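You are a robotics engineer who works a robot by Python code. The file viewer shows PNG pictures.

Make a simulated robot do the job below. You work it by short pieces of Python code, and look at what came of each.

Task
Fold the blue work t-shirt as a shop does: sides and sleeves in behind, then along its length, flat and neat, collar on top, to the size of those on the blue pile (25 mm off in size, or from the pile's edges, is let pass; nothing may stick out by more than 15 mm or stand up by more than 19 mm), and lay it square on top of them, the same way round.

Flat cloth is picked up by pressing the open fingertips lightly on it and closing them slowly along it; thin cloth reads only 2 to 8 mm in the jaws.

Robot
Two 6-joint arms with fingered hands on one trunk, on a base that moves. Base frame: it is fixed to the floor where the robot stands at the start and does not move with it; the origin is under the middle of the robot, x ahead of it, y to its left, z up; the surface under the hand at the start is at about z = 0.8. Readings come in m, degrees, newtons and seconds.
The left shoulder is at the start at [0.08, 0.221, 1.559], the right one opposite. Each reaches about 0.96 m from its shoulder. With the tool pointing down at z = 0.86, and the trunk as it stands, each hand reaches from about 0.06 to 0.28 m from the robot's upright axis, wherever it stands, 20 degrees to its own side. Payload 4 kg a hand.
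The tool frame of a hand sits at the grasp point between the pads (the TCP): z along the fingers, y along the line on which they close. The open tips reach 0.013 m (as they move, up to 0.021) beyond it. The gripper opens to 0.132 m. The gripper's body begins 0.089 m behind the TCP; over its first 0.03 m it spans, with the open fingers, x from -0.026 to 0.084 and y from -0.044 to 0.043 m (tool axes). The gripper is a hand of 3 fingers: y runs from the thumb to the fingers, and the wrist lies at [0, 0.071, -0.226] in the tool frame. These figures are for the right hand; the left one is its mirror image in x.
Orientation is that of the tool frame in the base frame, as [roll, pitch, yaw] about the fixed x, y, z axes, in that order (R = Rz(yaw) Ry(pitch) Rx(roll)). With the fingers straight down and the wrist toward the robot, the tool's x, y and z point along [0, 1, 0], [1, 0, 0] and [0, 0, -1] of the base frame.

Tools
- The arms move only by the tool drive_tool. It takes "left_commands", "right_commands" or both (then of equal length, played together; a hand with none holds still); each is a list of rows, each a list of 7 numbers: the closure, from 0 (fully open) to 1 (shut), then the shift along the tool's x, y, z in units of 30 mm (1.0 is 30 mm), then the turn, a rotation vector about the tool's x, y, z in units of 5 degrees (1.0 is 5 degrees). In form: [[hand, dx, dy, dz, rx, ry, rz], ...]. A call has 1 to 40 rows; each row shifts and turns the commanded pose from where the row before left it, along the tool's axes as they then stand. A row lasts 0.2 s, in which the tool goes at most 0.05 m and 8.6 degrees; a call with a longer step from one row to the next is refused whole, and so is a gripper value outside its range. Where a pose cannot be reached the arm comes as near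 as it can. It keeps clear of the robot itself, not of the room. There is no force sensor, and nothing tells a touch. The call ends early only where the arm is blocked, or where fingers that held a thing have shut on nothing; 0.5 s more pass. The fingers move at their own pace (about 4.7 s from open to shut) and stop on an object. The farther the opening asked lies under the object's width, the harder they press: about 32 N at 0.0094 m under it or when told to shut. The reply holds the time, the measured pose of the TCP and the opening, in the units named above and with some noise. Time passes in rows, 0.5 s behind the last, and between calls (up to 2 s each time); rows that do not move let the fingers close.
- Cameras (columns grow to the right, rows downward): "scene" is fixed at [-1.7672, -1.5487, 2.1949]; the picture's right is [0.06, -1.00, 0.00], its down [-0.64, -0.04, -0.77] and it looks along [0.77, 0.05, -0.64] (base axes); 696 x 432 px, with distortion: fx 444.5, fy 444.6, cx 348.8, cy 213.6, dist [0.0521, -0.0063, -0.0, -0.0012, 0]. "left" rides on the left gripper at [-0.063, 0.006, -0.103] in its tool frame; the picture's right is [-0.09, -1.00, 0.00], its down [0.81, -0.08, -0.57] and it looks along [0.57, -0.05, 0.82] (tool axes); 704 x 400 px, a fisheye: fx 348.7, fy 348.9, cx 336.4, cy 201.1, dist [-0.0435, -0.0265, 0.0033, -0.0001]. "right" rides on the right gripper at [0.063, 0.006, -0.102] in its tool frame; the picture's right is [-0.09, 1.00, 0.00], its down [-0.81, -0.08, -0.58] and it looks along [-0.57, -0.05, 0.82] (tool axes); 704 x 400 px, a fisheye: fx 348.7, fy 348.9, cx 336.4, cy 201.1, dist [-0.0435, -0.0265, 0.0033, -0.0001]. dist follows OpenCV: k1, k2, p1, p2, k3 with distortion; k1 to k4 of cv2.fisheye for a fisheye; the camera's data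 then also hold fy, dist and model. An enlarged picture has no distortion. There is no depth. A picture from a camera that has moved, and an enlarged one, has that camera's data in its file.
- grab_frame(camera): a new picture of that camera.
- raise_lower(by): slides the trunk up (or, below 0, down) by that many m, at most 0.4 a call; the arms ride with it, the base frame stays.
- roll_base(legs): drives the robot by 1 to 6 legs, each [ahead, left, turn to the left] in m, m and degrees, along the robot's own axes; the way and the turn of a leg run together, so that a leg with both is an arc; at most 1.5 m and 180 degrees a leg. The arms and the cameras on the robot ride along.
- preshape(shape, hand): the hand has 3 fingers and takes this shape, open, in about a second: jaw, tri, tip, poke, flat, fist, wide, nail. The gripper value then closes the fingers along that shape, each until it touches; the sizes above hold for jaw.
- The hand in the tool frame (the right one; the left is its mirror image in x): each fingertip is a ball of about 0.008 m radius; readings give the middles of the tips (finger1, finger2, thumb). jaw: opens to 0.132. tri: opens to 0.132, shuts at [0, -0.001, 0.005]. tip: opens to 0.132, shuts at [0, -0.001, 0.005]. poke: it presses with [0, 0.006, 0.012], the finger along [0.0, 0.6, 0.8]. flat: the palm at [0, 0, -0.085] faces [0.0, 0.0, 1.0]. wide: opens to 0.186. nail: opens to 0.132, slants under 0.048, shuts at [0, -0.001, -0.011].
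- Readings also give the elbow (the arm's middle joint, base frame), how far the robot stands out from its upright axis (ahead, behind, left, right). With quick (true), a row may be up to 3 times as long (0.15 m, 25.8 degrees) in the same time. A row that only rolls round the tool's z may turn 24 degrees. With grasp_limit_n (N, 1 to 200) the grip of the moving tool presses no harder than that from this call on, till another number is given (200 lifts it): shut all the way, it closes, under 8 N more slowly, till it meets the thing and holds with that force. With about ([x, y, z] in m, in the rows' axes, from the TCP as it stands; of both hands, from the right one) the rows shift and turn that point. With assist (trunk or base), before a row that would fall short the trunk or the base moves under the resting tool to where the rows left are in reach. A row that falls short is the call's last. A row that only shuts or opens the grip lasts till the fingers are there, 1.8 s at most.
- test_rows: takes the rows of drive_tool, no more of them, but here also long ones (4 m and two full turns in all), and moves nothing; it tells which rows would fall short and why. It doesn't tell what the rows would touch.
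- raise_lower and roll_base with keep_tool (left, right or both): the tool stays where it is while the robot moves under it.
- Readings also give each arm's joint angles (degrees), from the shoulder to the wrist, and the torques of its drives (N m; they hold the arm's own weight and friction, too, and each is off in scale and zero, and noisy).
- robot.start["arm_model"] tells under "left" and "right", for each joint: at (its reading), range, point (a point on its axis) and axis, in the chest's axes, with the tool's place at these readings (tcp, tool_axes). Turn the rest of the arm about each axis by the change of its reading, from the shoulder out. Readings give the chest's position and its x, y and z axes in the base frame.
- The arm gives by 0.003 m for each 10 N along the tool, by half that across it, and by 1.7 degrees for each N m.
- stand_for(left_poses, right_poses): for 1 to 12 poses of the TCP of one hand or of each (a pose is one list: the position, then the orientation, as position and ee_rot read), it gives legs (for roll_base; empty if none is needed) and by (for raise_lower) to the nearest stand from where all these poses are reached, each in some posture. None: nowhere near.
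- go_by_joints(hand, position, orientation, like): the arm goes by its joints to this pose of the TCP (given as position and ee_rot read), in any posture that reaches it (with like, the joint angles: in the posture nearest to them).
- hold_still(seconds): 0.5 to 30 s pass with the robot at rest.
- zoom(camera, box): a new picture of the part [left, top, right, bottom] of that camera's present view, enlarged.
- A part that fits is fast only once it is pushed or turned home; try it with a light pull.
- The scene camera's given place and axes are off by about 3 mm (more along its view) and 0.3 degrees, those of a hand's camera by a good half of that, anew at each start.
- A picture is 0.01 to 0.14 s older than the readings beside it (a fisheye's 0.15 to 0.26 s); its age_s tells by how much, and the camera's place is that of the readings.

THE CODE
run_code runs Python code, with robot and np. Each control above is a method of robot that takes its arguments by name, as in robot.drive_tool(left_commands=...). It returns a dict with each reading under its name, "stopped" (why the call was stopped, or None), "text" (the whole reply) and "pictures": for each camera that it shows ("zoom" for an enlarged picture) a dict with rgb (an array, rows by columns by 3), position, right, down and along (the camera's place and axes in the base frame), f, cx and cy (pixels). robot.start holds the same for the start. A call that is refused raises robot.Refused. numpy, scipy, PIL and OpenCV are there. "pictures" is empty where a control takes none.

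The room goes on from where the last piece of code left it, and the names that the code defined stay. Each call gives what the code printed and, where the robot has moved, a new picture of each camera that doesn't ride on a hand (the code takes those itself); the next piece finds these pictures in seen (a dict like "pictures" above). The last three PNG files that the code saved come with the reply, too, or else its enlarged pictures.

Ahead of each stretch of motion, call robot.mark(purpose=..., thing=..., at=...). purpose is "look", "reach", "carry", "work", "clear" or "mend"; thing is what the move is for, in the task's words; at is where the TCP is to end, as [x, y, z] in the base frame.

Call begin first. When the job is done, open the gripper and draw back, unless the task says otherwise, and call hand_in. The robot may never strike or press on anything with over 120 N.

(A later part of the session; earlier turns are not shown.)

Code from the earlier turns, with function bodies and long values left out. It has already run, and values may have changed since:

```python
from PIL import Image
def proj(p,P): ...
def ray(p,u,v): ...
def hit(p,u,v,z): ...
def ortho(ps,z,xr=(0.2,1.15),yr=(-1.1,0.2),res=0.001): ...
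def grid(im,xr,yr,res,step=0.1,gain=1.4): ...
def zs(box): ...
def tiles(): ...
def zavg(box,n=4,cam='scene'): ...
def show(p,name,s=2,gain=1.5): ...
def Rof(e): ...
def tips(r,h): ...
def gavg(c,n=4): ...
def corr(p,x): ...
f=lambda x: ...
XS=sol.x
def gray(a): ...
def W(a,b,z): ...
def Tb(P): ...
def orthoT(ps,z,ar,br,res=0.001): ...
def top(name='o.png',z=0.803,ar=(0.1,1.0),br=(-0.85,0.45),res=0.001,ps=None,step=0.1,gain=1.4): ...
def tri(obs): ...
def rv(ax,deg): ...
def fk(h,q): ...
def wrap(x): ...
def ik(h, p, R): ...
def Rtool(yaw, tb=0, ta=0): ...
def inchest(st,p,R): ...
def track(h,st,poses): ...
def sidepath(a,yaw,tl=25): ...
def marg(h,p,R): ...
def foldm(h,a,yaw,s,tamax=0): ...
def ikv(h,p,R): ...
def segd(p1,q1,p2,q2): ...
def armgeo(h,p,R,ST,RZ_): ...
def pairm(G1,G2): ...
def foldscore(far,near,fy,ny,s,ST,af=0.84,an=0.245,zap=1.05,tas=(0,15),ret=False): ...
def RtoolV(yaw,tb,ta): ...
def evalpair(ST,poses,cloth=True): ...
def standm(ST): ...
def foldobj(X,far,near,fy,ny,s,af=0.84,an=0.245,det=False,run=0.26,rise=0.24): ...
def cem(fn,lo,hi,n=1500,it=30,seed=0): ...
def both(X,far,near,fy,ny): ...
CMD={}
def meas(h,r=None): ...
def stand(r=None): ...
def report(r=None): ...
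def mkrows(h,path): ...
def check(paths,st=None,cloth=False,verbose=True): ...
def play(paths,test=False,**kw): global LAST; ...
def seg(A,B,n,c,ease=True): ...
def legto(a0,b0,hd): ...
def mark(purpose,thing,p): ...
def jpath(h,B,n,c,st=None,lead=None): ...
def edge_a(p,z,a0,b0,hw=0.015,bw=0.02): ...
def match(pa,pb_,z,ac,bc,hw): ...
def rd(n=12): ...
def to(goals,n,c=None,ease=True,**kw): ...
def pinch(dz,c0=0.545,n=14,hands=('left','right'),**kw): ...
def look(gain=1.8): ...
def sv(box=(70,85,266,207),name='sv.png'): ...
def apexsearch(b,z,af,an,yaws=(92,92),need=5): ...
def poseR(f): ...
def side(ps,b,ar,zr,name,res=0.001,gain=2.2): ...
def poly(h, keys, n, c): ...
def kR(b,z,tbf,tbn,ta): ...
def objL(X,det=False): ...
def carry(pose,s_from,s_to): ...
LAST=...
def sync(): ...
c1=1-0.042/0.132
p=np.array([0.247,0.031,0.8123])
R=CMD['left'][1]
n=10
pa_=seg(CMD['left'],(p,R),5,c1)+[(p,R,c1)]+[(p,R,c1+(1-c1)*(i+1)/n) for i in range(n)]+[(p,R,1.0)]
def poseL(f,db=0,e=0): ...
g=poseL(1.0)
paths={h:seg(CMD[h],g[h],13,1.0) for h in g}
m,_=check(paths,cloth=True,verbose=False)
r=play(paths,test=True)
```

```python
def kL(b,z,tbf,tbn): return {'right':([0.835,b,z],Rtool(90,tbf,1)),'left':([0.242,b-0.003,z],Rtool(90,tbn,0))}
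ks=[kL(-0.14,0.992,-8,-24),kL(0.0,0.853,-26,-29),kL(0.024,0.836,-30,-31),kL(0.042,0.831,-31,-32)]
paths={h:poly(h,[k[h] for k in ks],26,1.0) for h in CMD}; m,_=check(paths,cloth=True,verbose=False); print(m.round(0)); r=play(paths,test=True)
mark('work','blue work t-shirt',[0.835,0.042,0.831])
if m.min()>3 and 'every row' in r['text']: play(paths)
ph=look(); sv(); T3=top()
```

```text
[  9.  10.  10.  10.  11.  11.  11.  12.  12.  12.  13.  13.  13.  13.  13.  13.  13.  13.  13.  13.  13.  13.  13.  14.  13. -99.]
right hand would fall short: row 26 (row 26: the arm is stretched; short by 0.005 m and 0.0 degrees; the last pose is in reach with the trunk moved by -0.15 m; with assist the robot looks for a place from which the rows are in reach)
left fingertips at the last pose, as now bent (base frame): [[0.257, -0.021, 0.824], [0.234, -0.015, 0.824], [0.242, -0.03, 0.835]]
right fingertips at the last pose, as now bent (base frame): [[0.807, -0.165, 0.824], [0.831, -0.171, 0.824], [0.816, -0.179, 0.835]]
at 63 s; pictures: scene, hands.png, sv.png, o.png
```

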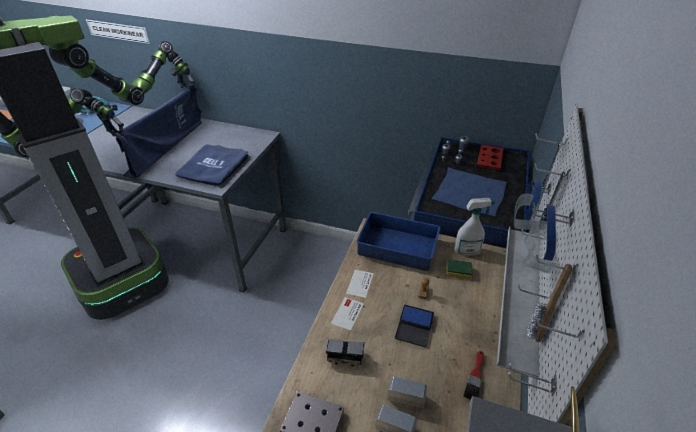

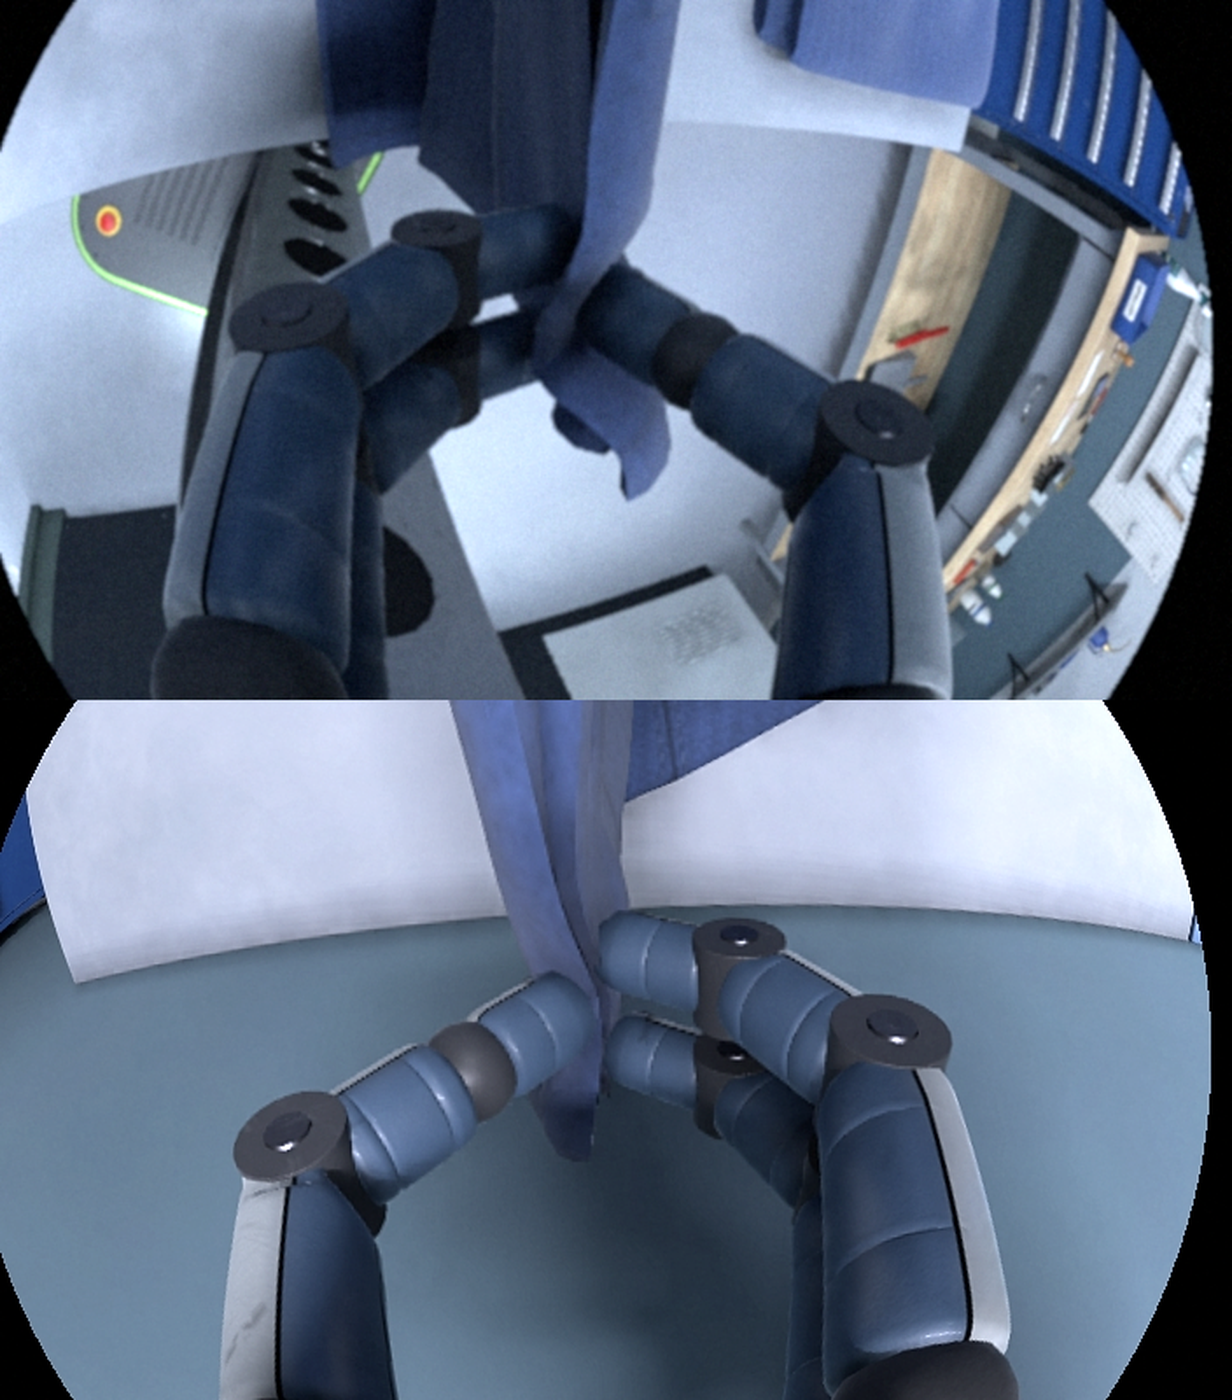

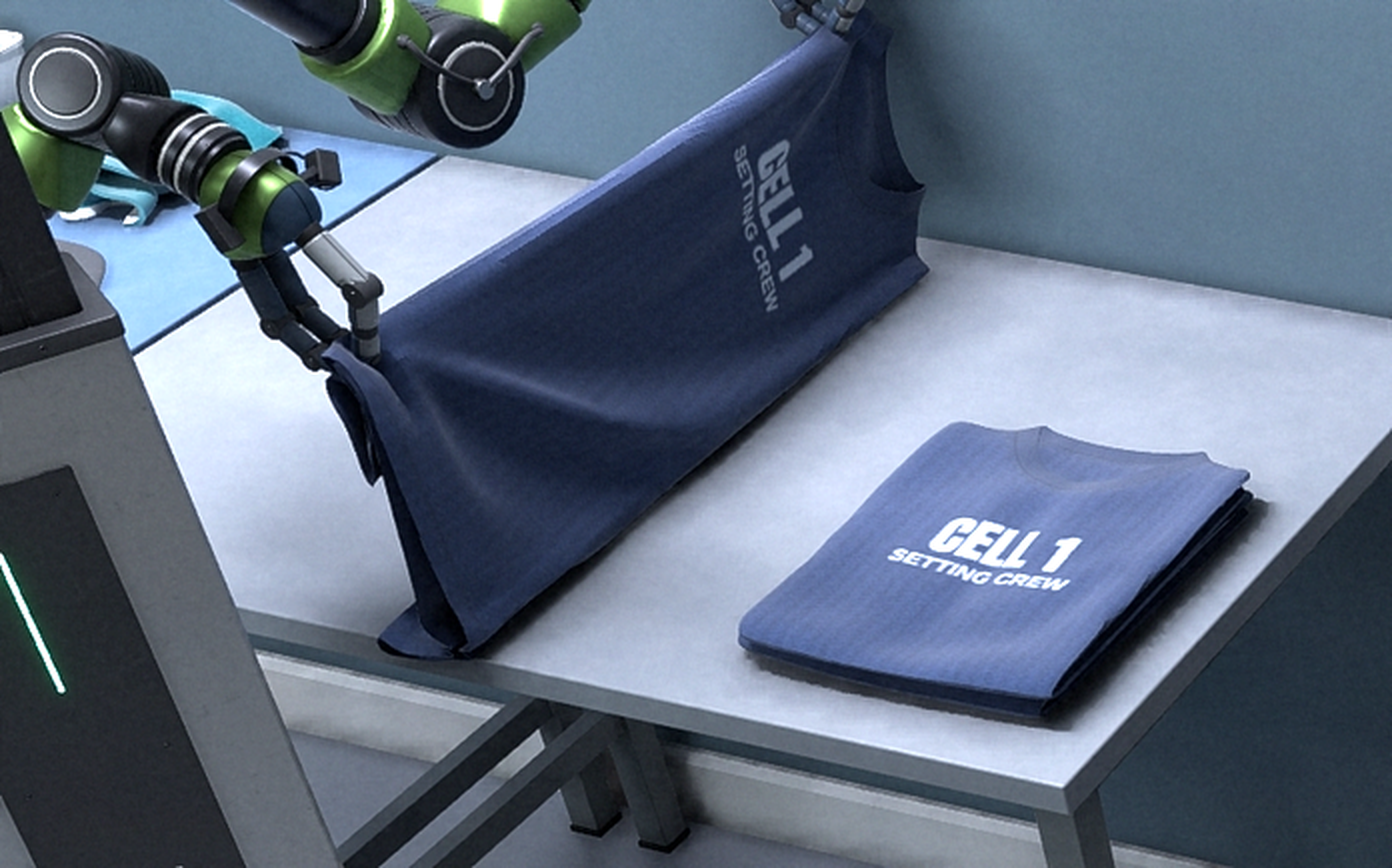

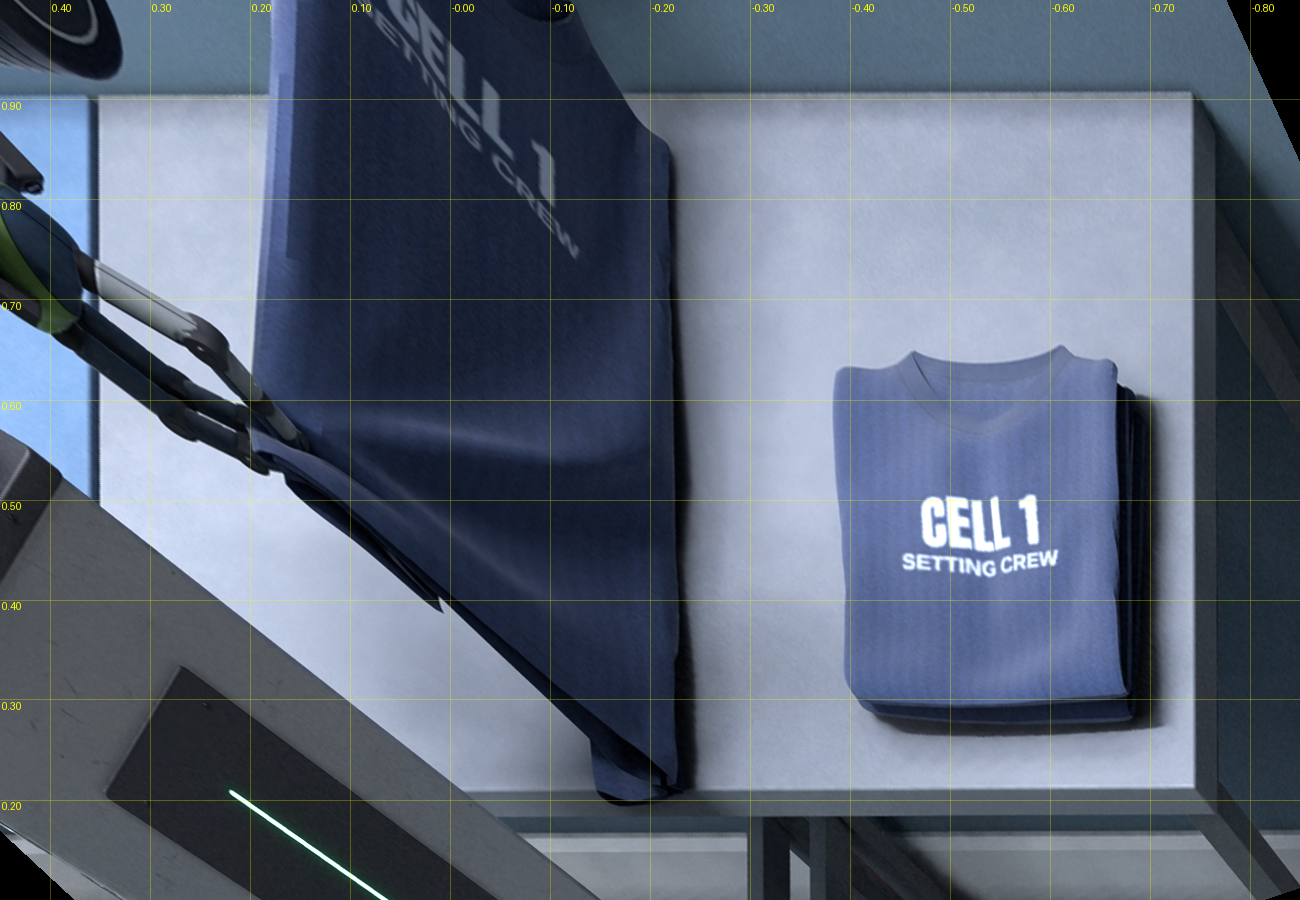

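```python
def kL(b,z,tbf,tbn,ta): return {'right':([0.835,b,z],Rtool(90,tbf,ta)),'left':([0.242,b-0.003,z],Rtool(90,tbn,0))}
ks=[kL(-0.14,0.992,-8,-24,2),kL(0.0,0.853,-26,-29,5),kL(0.024,0.837,-29,-31,6),kL(0.042,0.832,-30,-32,6)]
paths={h:poly(h,[k[h] for k in ks],26,1.0) for h in CMD}; m,_=check(paths,cloth=True,verbose=False); print(m.round(0)); r=play(paths,test=True)
if m.min()>3 and 'every row' in r['text']: play(paths)
ph=look(); sv(); T3=top()
```

```text
[ 9. 10. 10. 10. 11. 11. 12. 12. 13. 13. 13. 14. 14. 14. 14. 14. 14. 14. 14. 13. 13. 13. 13. 13. 13. 13.]
every row is in reach
left fingertips at the last pose, as now bent (base frame): [[0.257, -0.022, 0.825], [0.234, -0.015, 0.825], [0.242, -0.03, 0.836]]
right fingertips at the last pose, as now bent (base frame): [[0.808, -0.164, 0.824], [0.831, -0.171, 0.826], [0.815, -0.179, 0.836]]
t 68.8 stopped None stand [ 0.059  0.033 58.8    1.407]
left [0.2424 0.0392 0.8325] err mm [0.4 0.2 0.5] deg [ 0.1 -0.1 -0.2] open 0.0118 tipz [0.8252 0.8254 0.8357] q [-58.2, -7.2, 0.0, 96.4, 71.8, -90.7, 88.7] tq [-0.61, 5.38, -1.02, 5.82, 0.47, -0.19, -0.04]
right [0.8344 0.0426 0.8319] err mm [-0.6  0.6 -0.1] deg [0.1 0.2 0. ] open 0.0132 tipz [0.8231 0.8253 0.8363] q [35.5, 38.8, 0.0, 32.6, -63.6, -102.4, -58.3] tq [-0.68, 20.53, 0.89, 5.72, -0.96, -0.18, 0.11]
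at 69 s; pictures: scene, hands.png, sv.png, o.png
```

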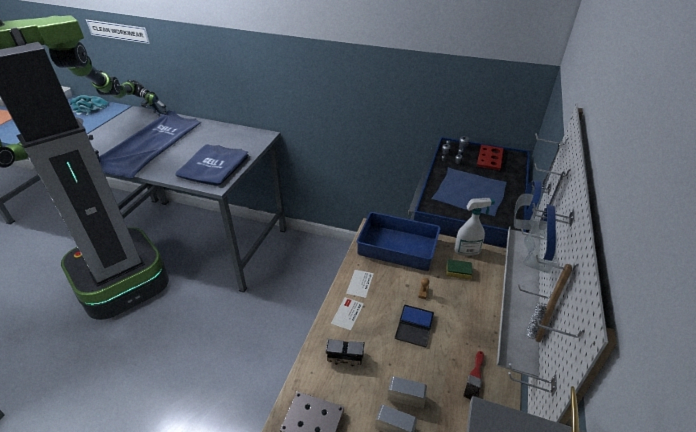

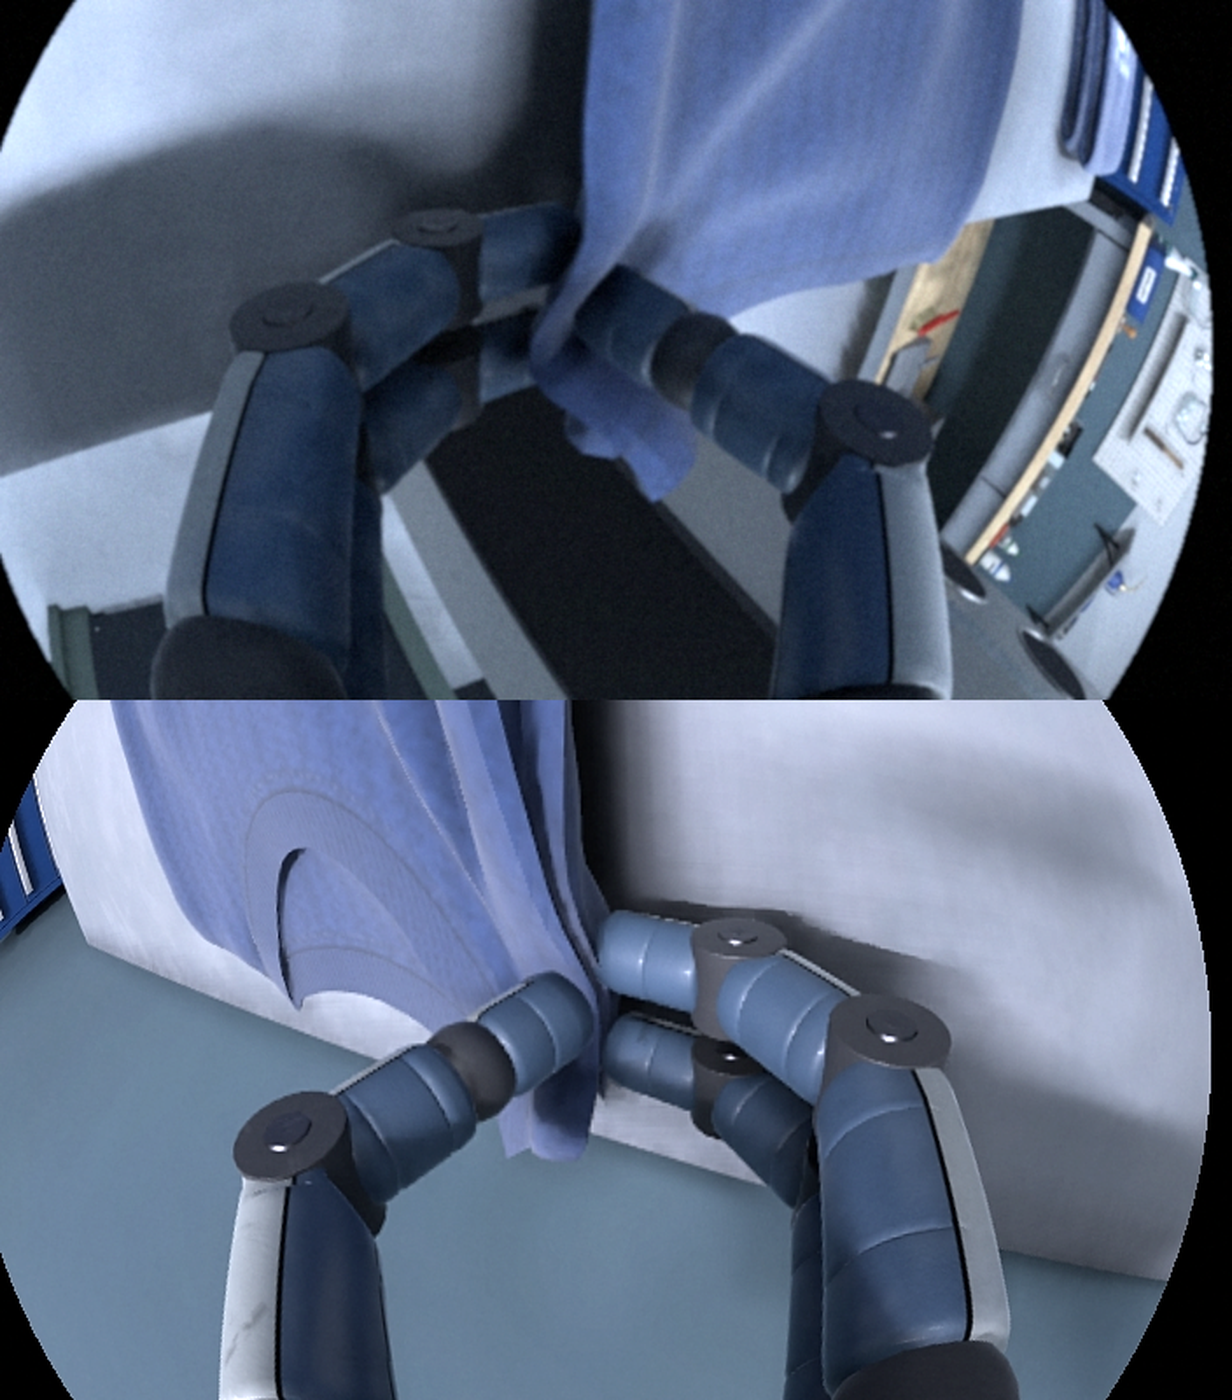

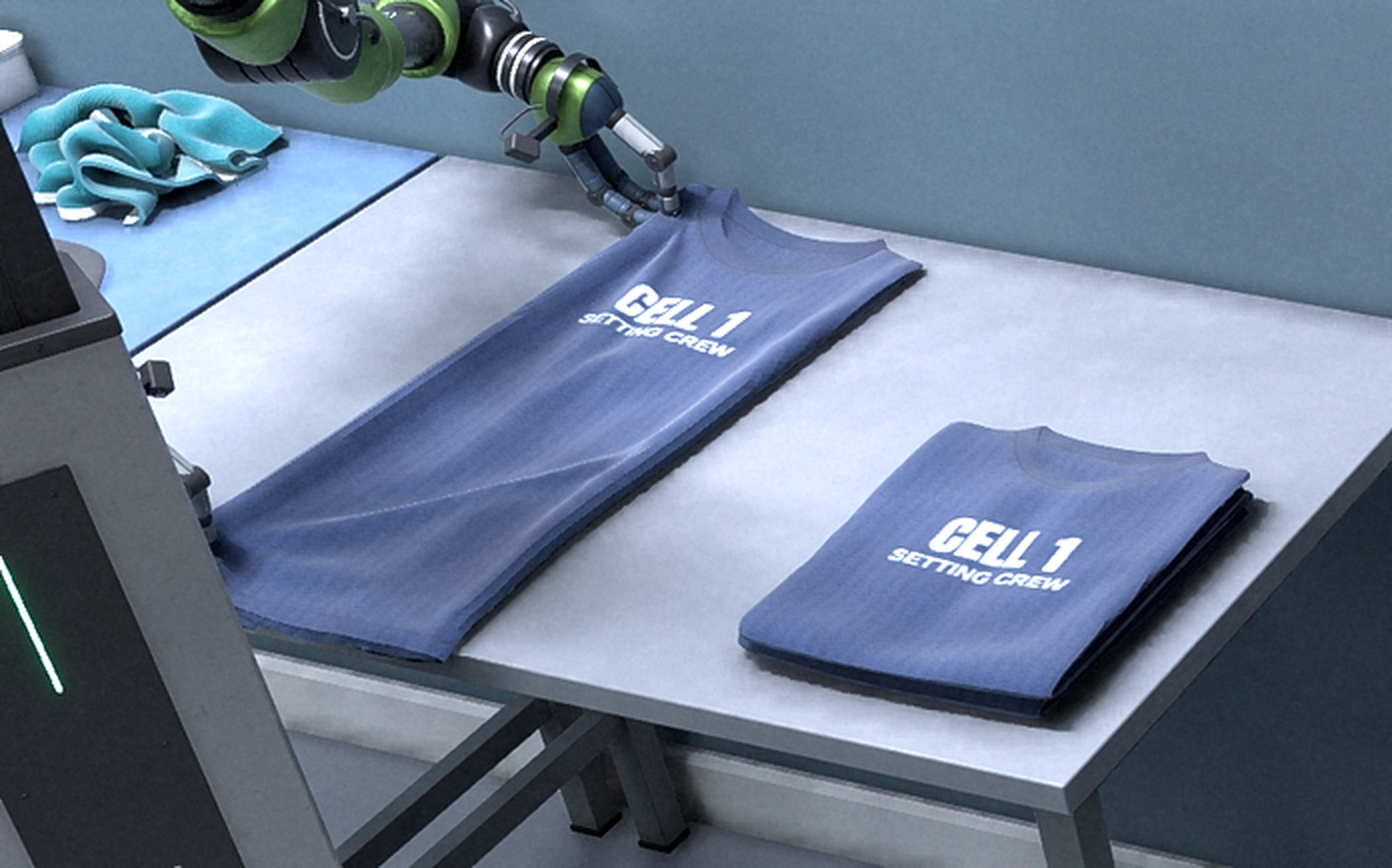

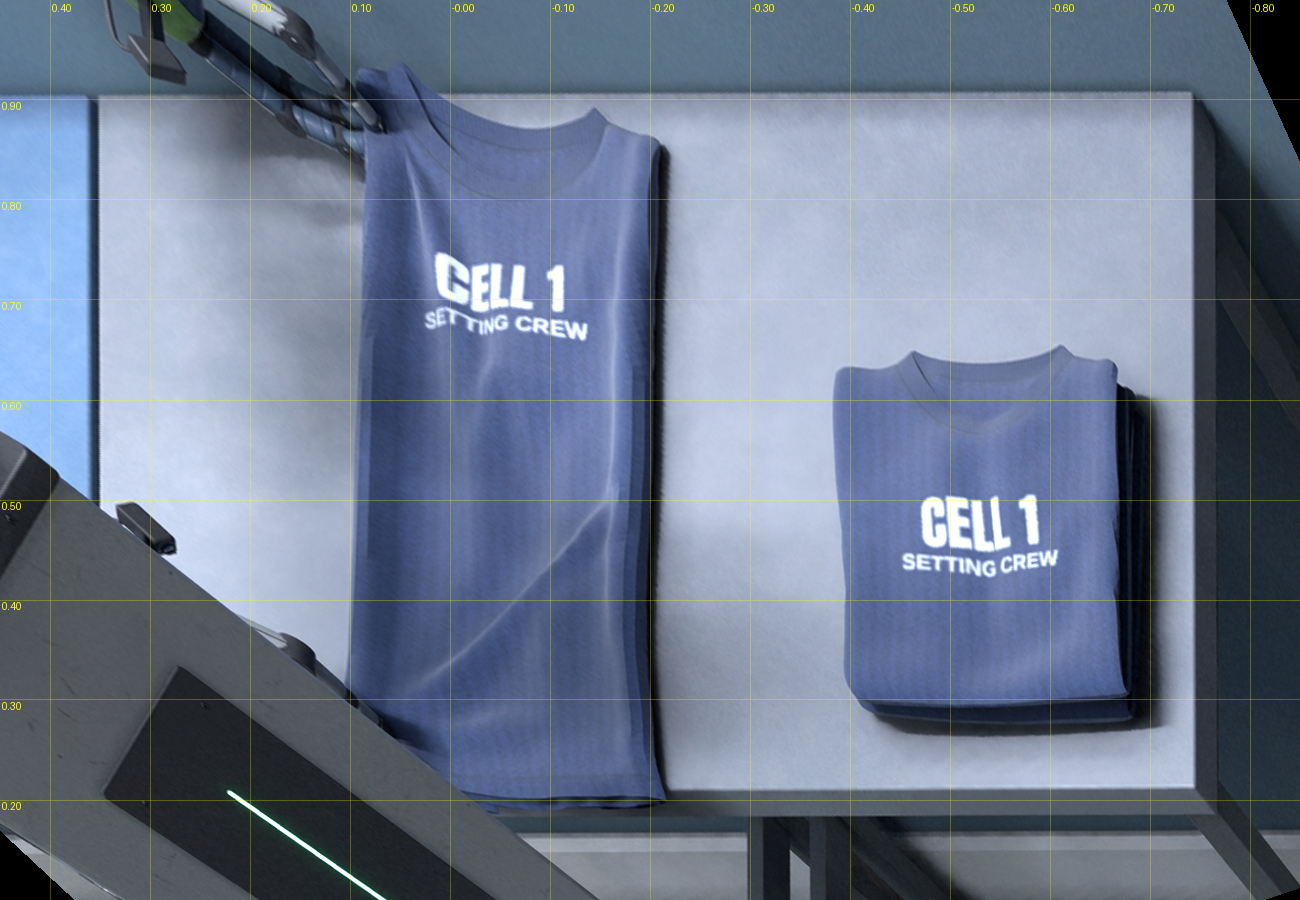

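```python
mark('clear','blue work t-shirt',[0.83,0.065,0.917])
paths={}
for h in CMD:
    p,R=CMD[h]; da=-0.002 if h=='right' else 0.002
    p1=p+[da,0,0]; pa_=[(p1,R,0.72)]*5
    ta=6 if h=='right' else 0
    old=CMD[h]; CMD[h]=(p1,R)
    pa_+=poly(h,[(p1+[0,0.024,0.011],Rtool(90,-29,ta)),(p1+[0,0.032,0.035],Rtool(90,-22,ta)),(p1+[2*da,0.022,0.085],Rtool(90,-8,ta))],9,0.66); CMD[h]=old
    paths[h]=pa_
m,_=check(paths,verbose=False); print(m.round(0)); r=play(paths,test=True)
if m.min()>2 and 'every row' in r['text']: play(paths)
ph=look(); sv(); T4=top()
```

```text
[13. 13. 13. 13. 13. 12. 11. 10.  9.  9.  8.  7.  7.  6.]
every row is in reach
left fingertips at the last pose, as now bent (base frame): [[0.269, 0.001, 0.913], [0.246, 0.007, 0.913], [0.253, -0.011, 0.918]]
right fingertips at the last pose, as now bent (base frame): [[0.808, -0.139, 0.912], [0.831, -0.146, 0.914], [0.815, -0.158, 0.918]]
t 72.3 stopped None stand [ 0.059  0.033 58.8    1.407]
left [0.2481 0.0611 0.9169] err mm [ 0.1  0.1 -0.1] deg [-0.2  0.  -0. ] open 0.0451 tipz [0.9081 0.9069 0.9178] q [-67.4, -4.0, 0.0, 117.3, 48.3, -99.3, 112.9] tq [-0.59, 7.7, -0.57, 5.58, 0.24, 0.37, -0.09]
right [0.8285 0.0647 0.917 ] err mm [-0.5  0.7  0. ] deg [ 0.   0.1 -0. ] open 0.0439 tipz [0.9062 0.9081 0.9175] q [39.8, 27.3, 0.0, 75.8, -50.0, -108.9, -82.7] tq [0.08, 16.6, 0.87, 7.44, -0.59, -0.12, -0.09]
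at 72 s; pictures: scene, hands.png, sv.png, o.png
```

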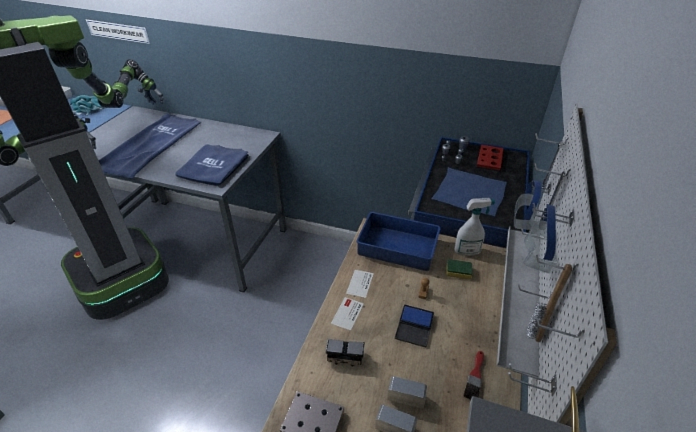

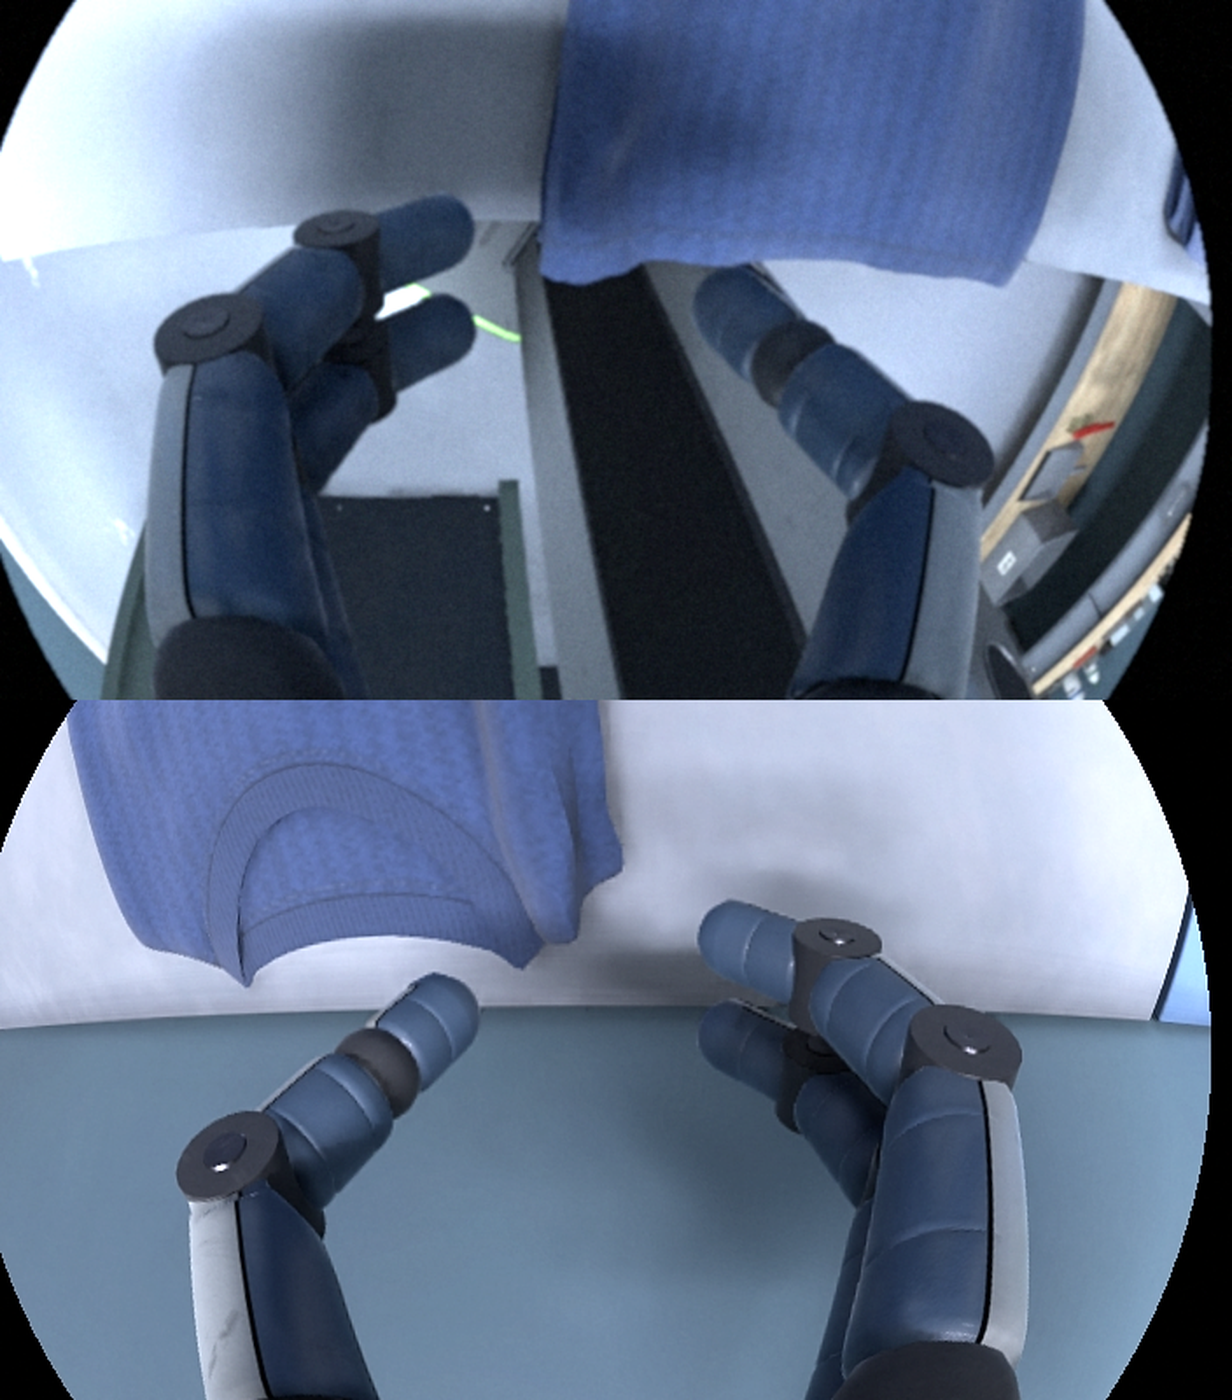

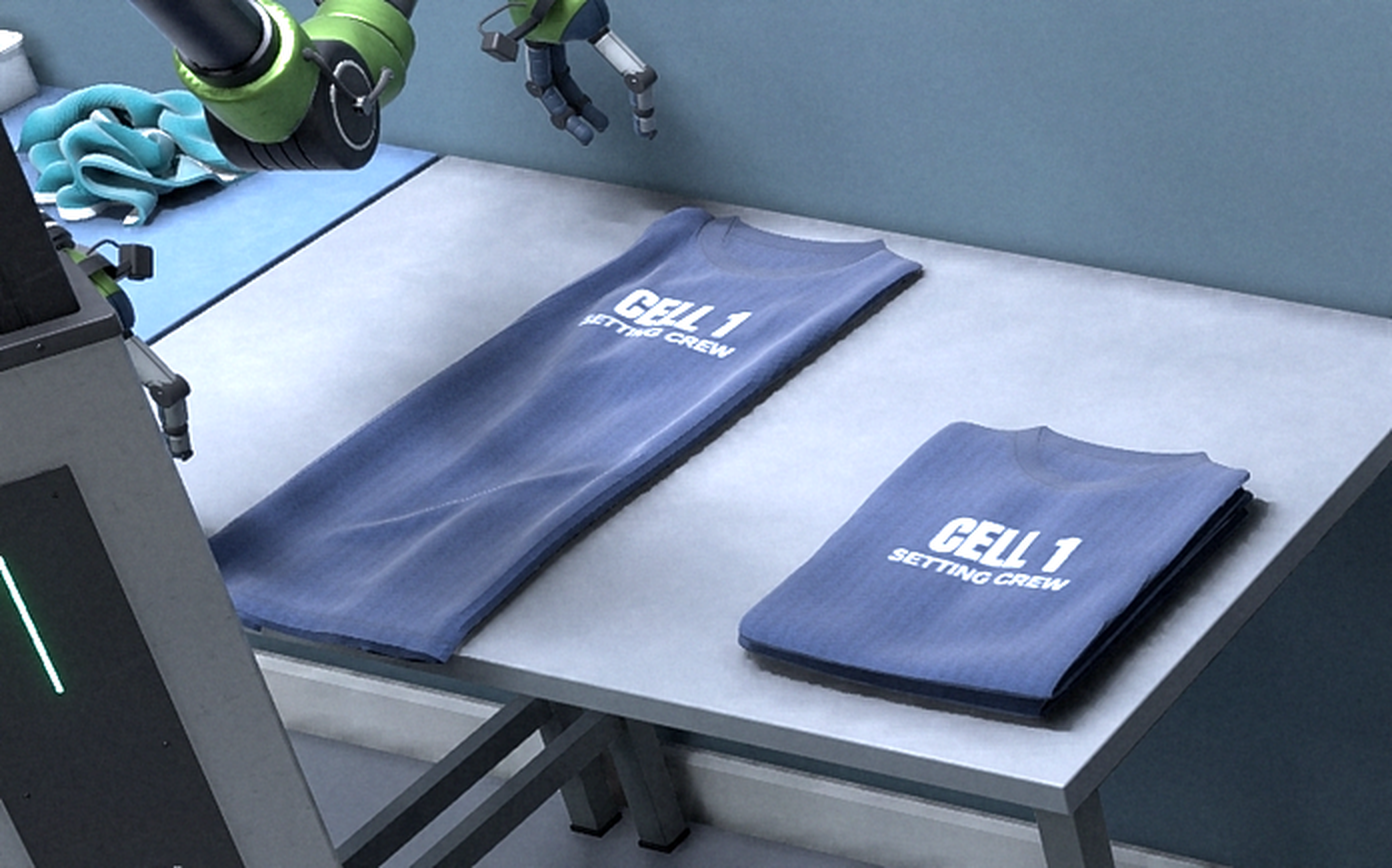

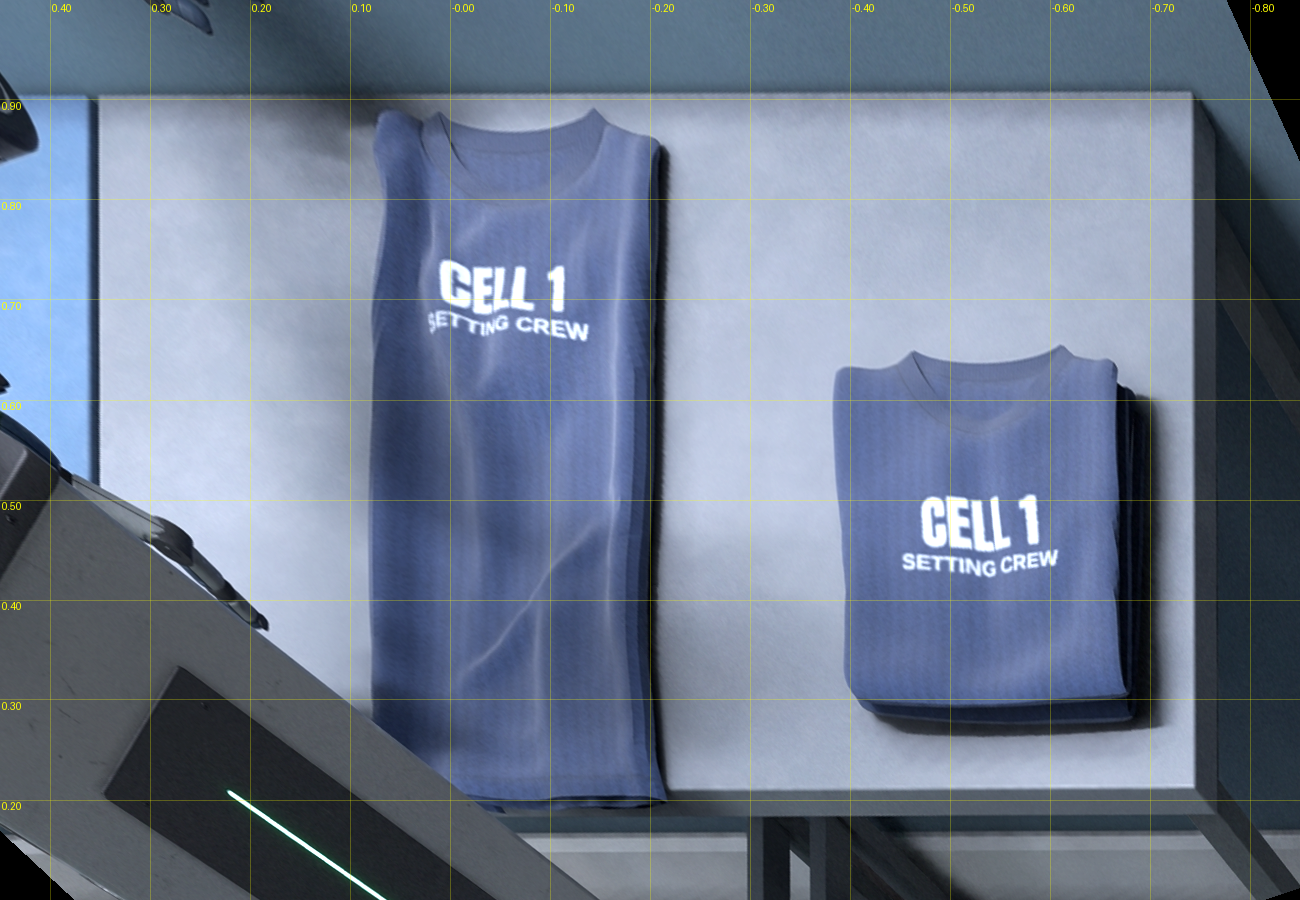

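```python
ph={h:gavg(h,6) for h in CMD}
top('o2.png',z=0.81,ar=(0.15,0.42),br=(-0.28,0.16),res=0.0004,ps=[ph['left']],step=0.05,gain=2)
top('o3.png',z=0.81,ar=(0.72,0.95),br=(-0.28,0.16),res=0.0004,ps=[ph['right']],step=0.05,gain=1.6)
psh=corr(zavg([140,104,208,146],8),XS); show(psh,'sh.png',2,1.9)
im=Image.new('RGB',(1100,1260)); im.paste(Image.open('o3.png'),(0,0)); im.paste(Image.open('o2.png'),(0,580)); im.save('o2.png')
pzr=zavg([180,0,420,200],6,'right'); show(pzr,'hr.png',1.5,1.8)
show(psh,'sh.png',2,1.9)
```

```text
at 72 s; pictures: o2.png, hr.png, sh.png
```

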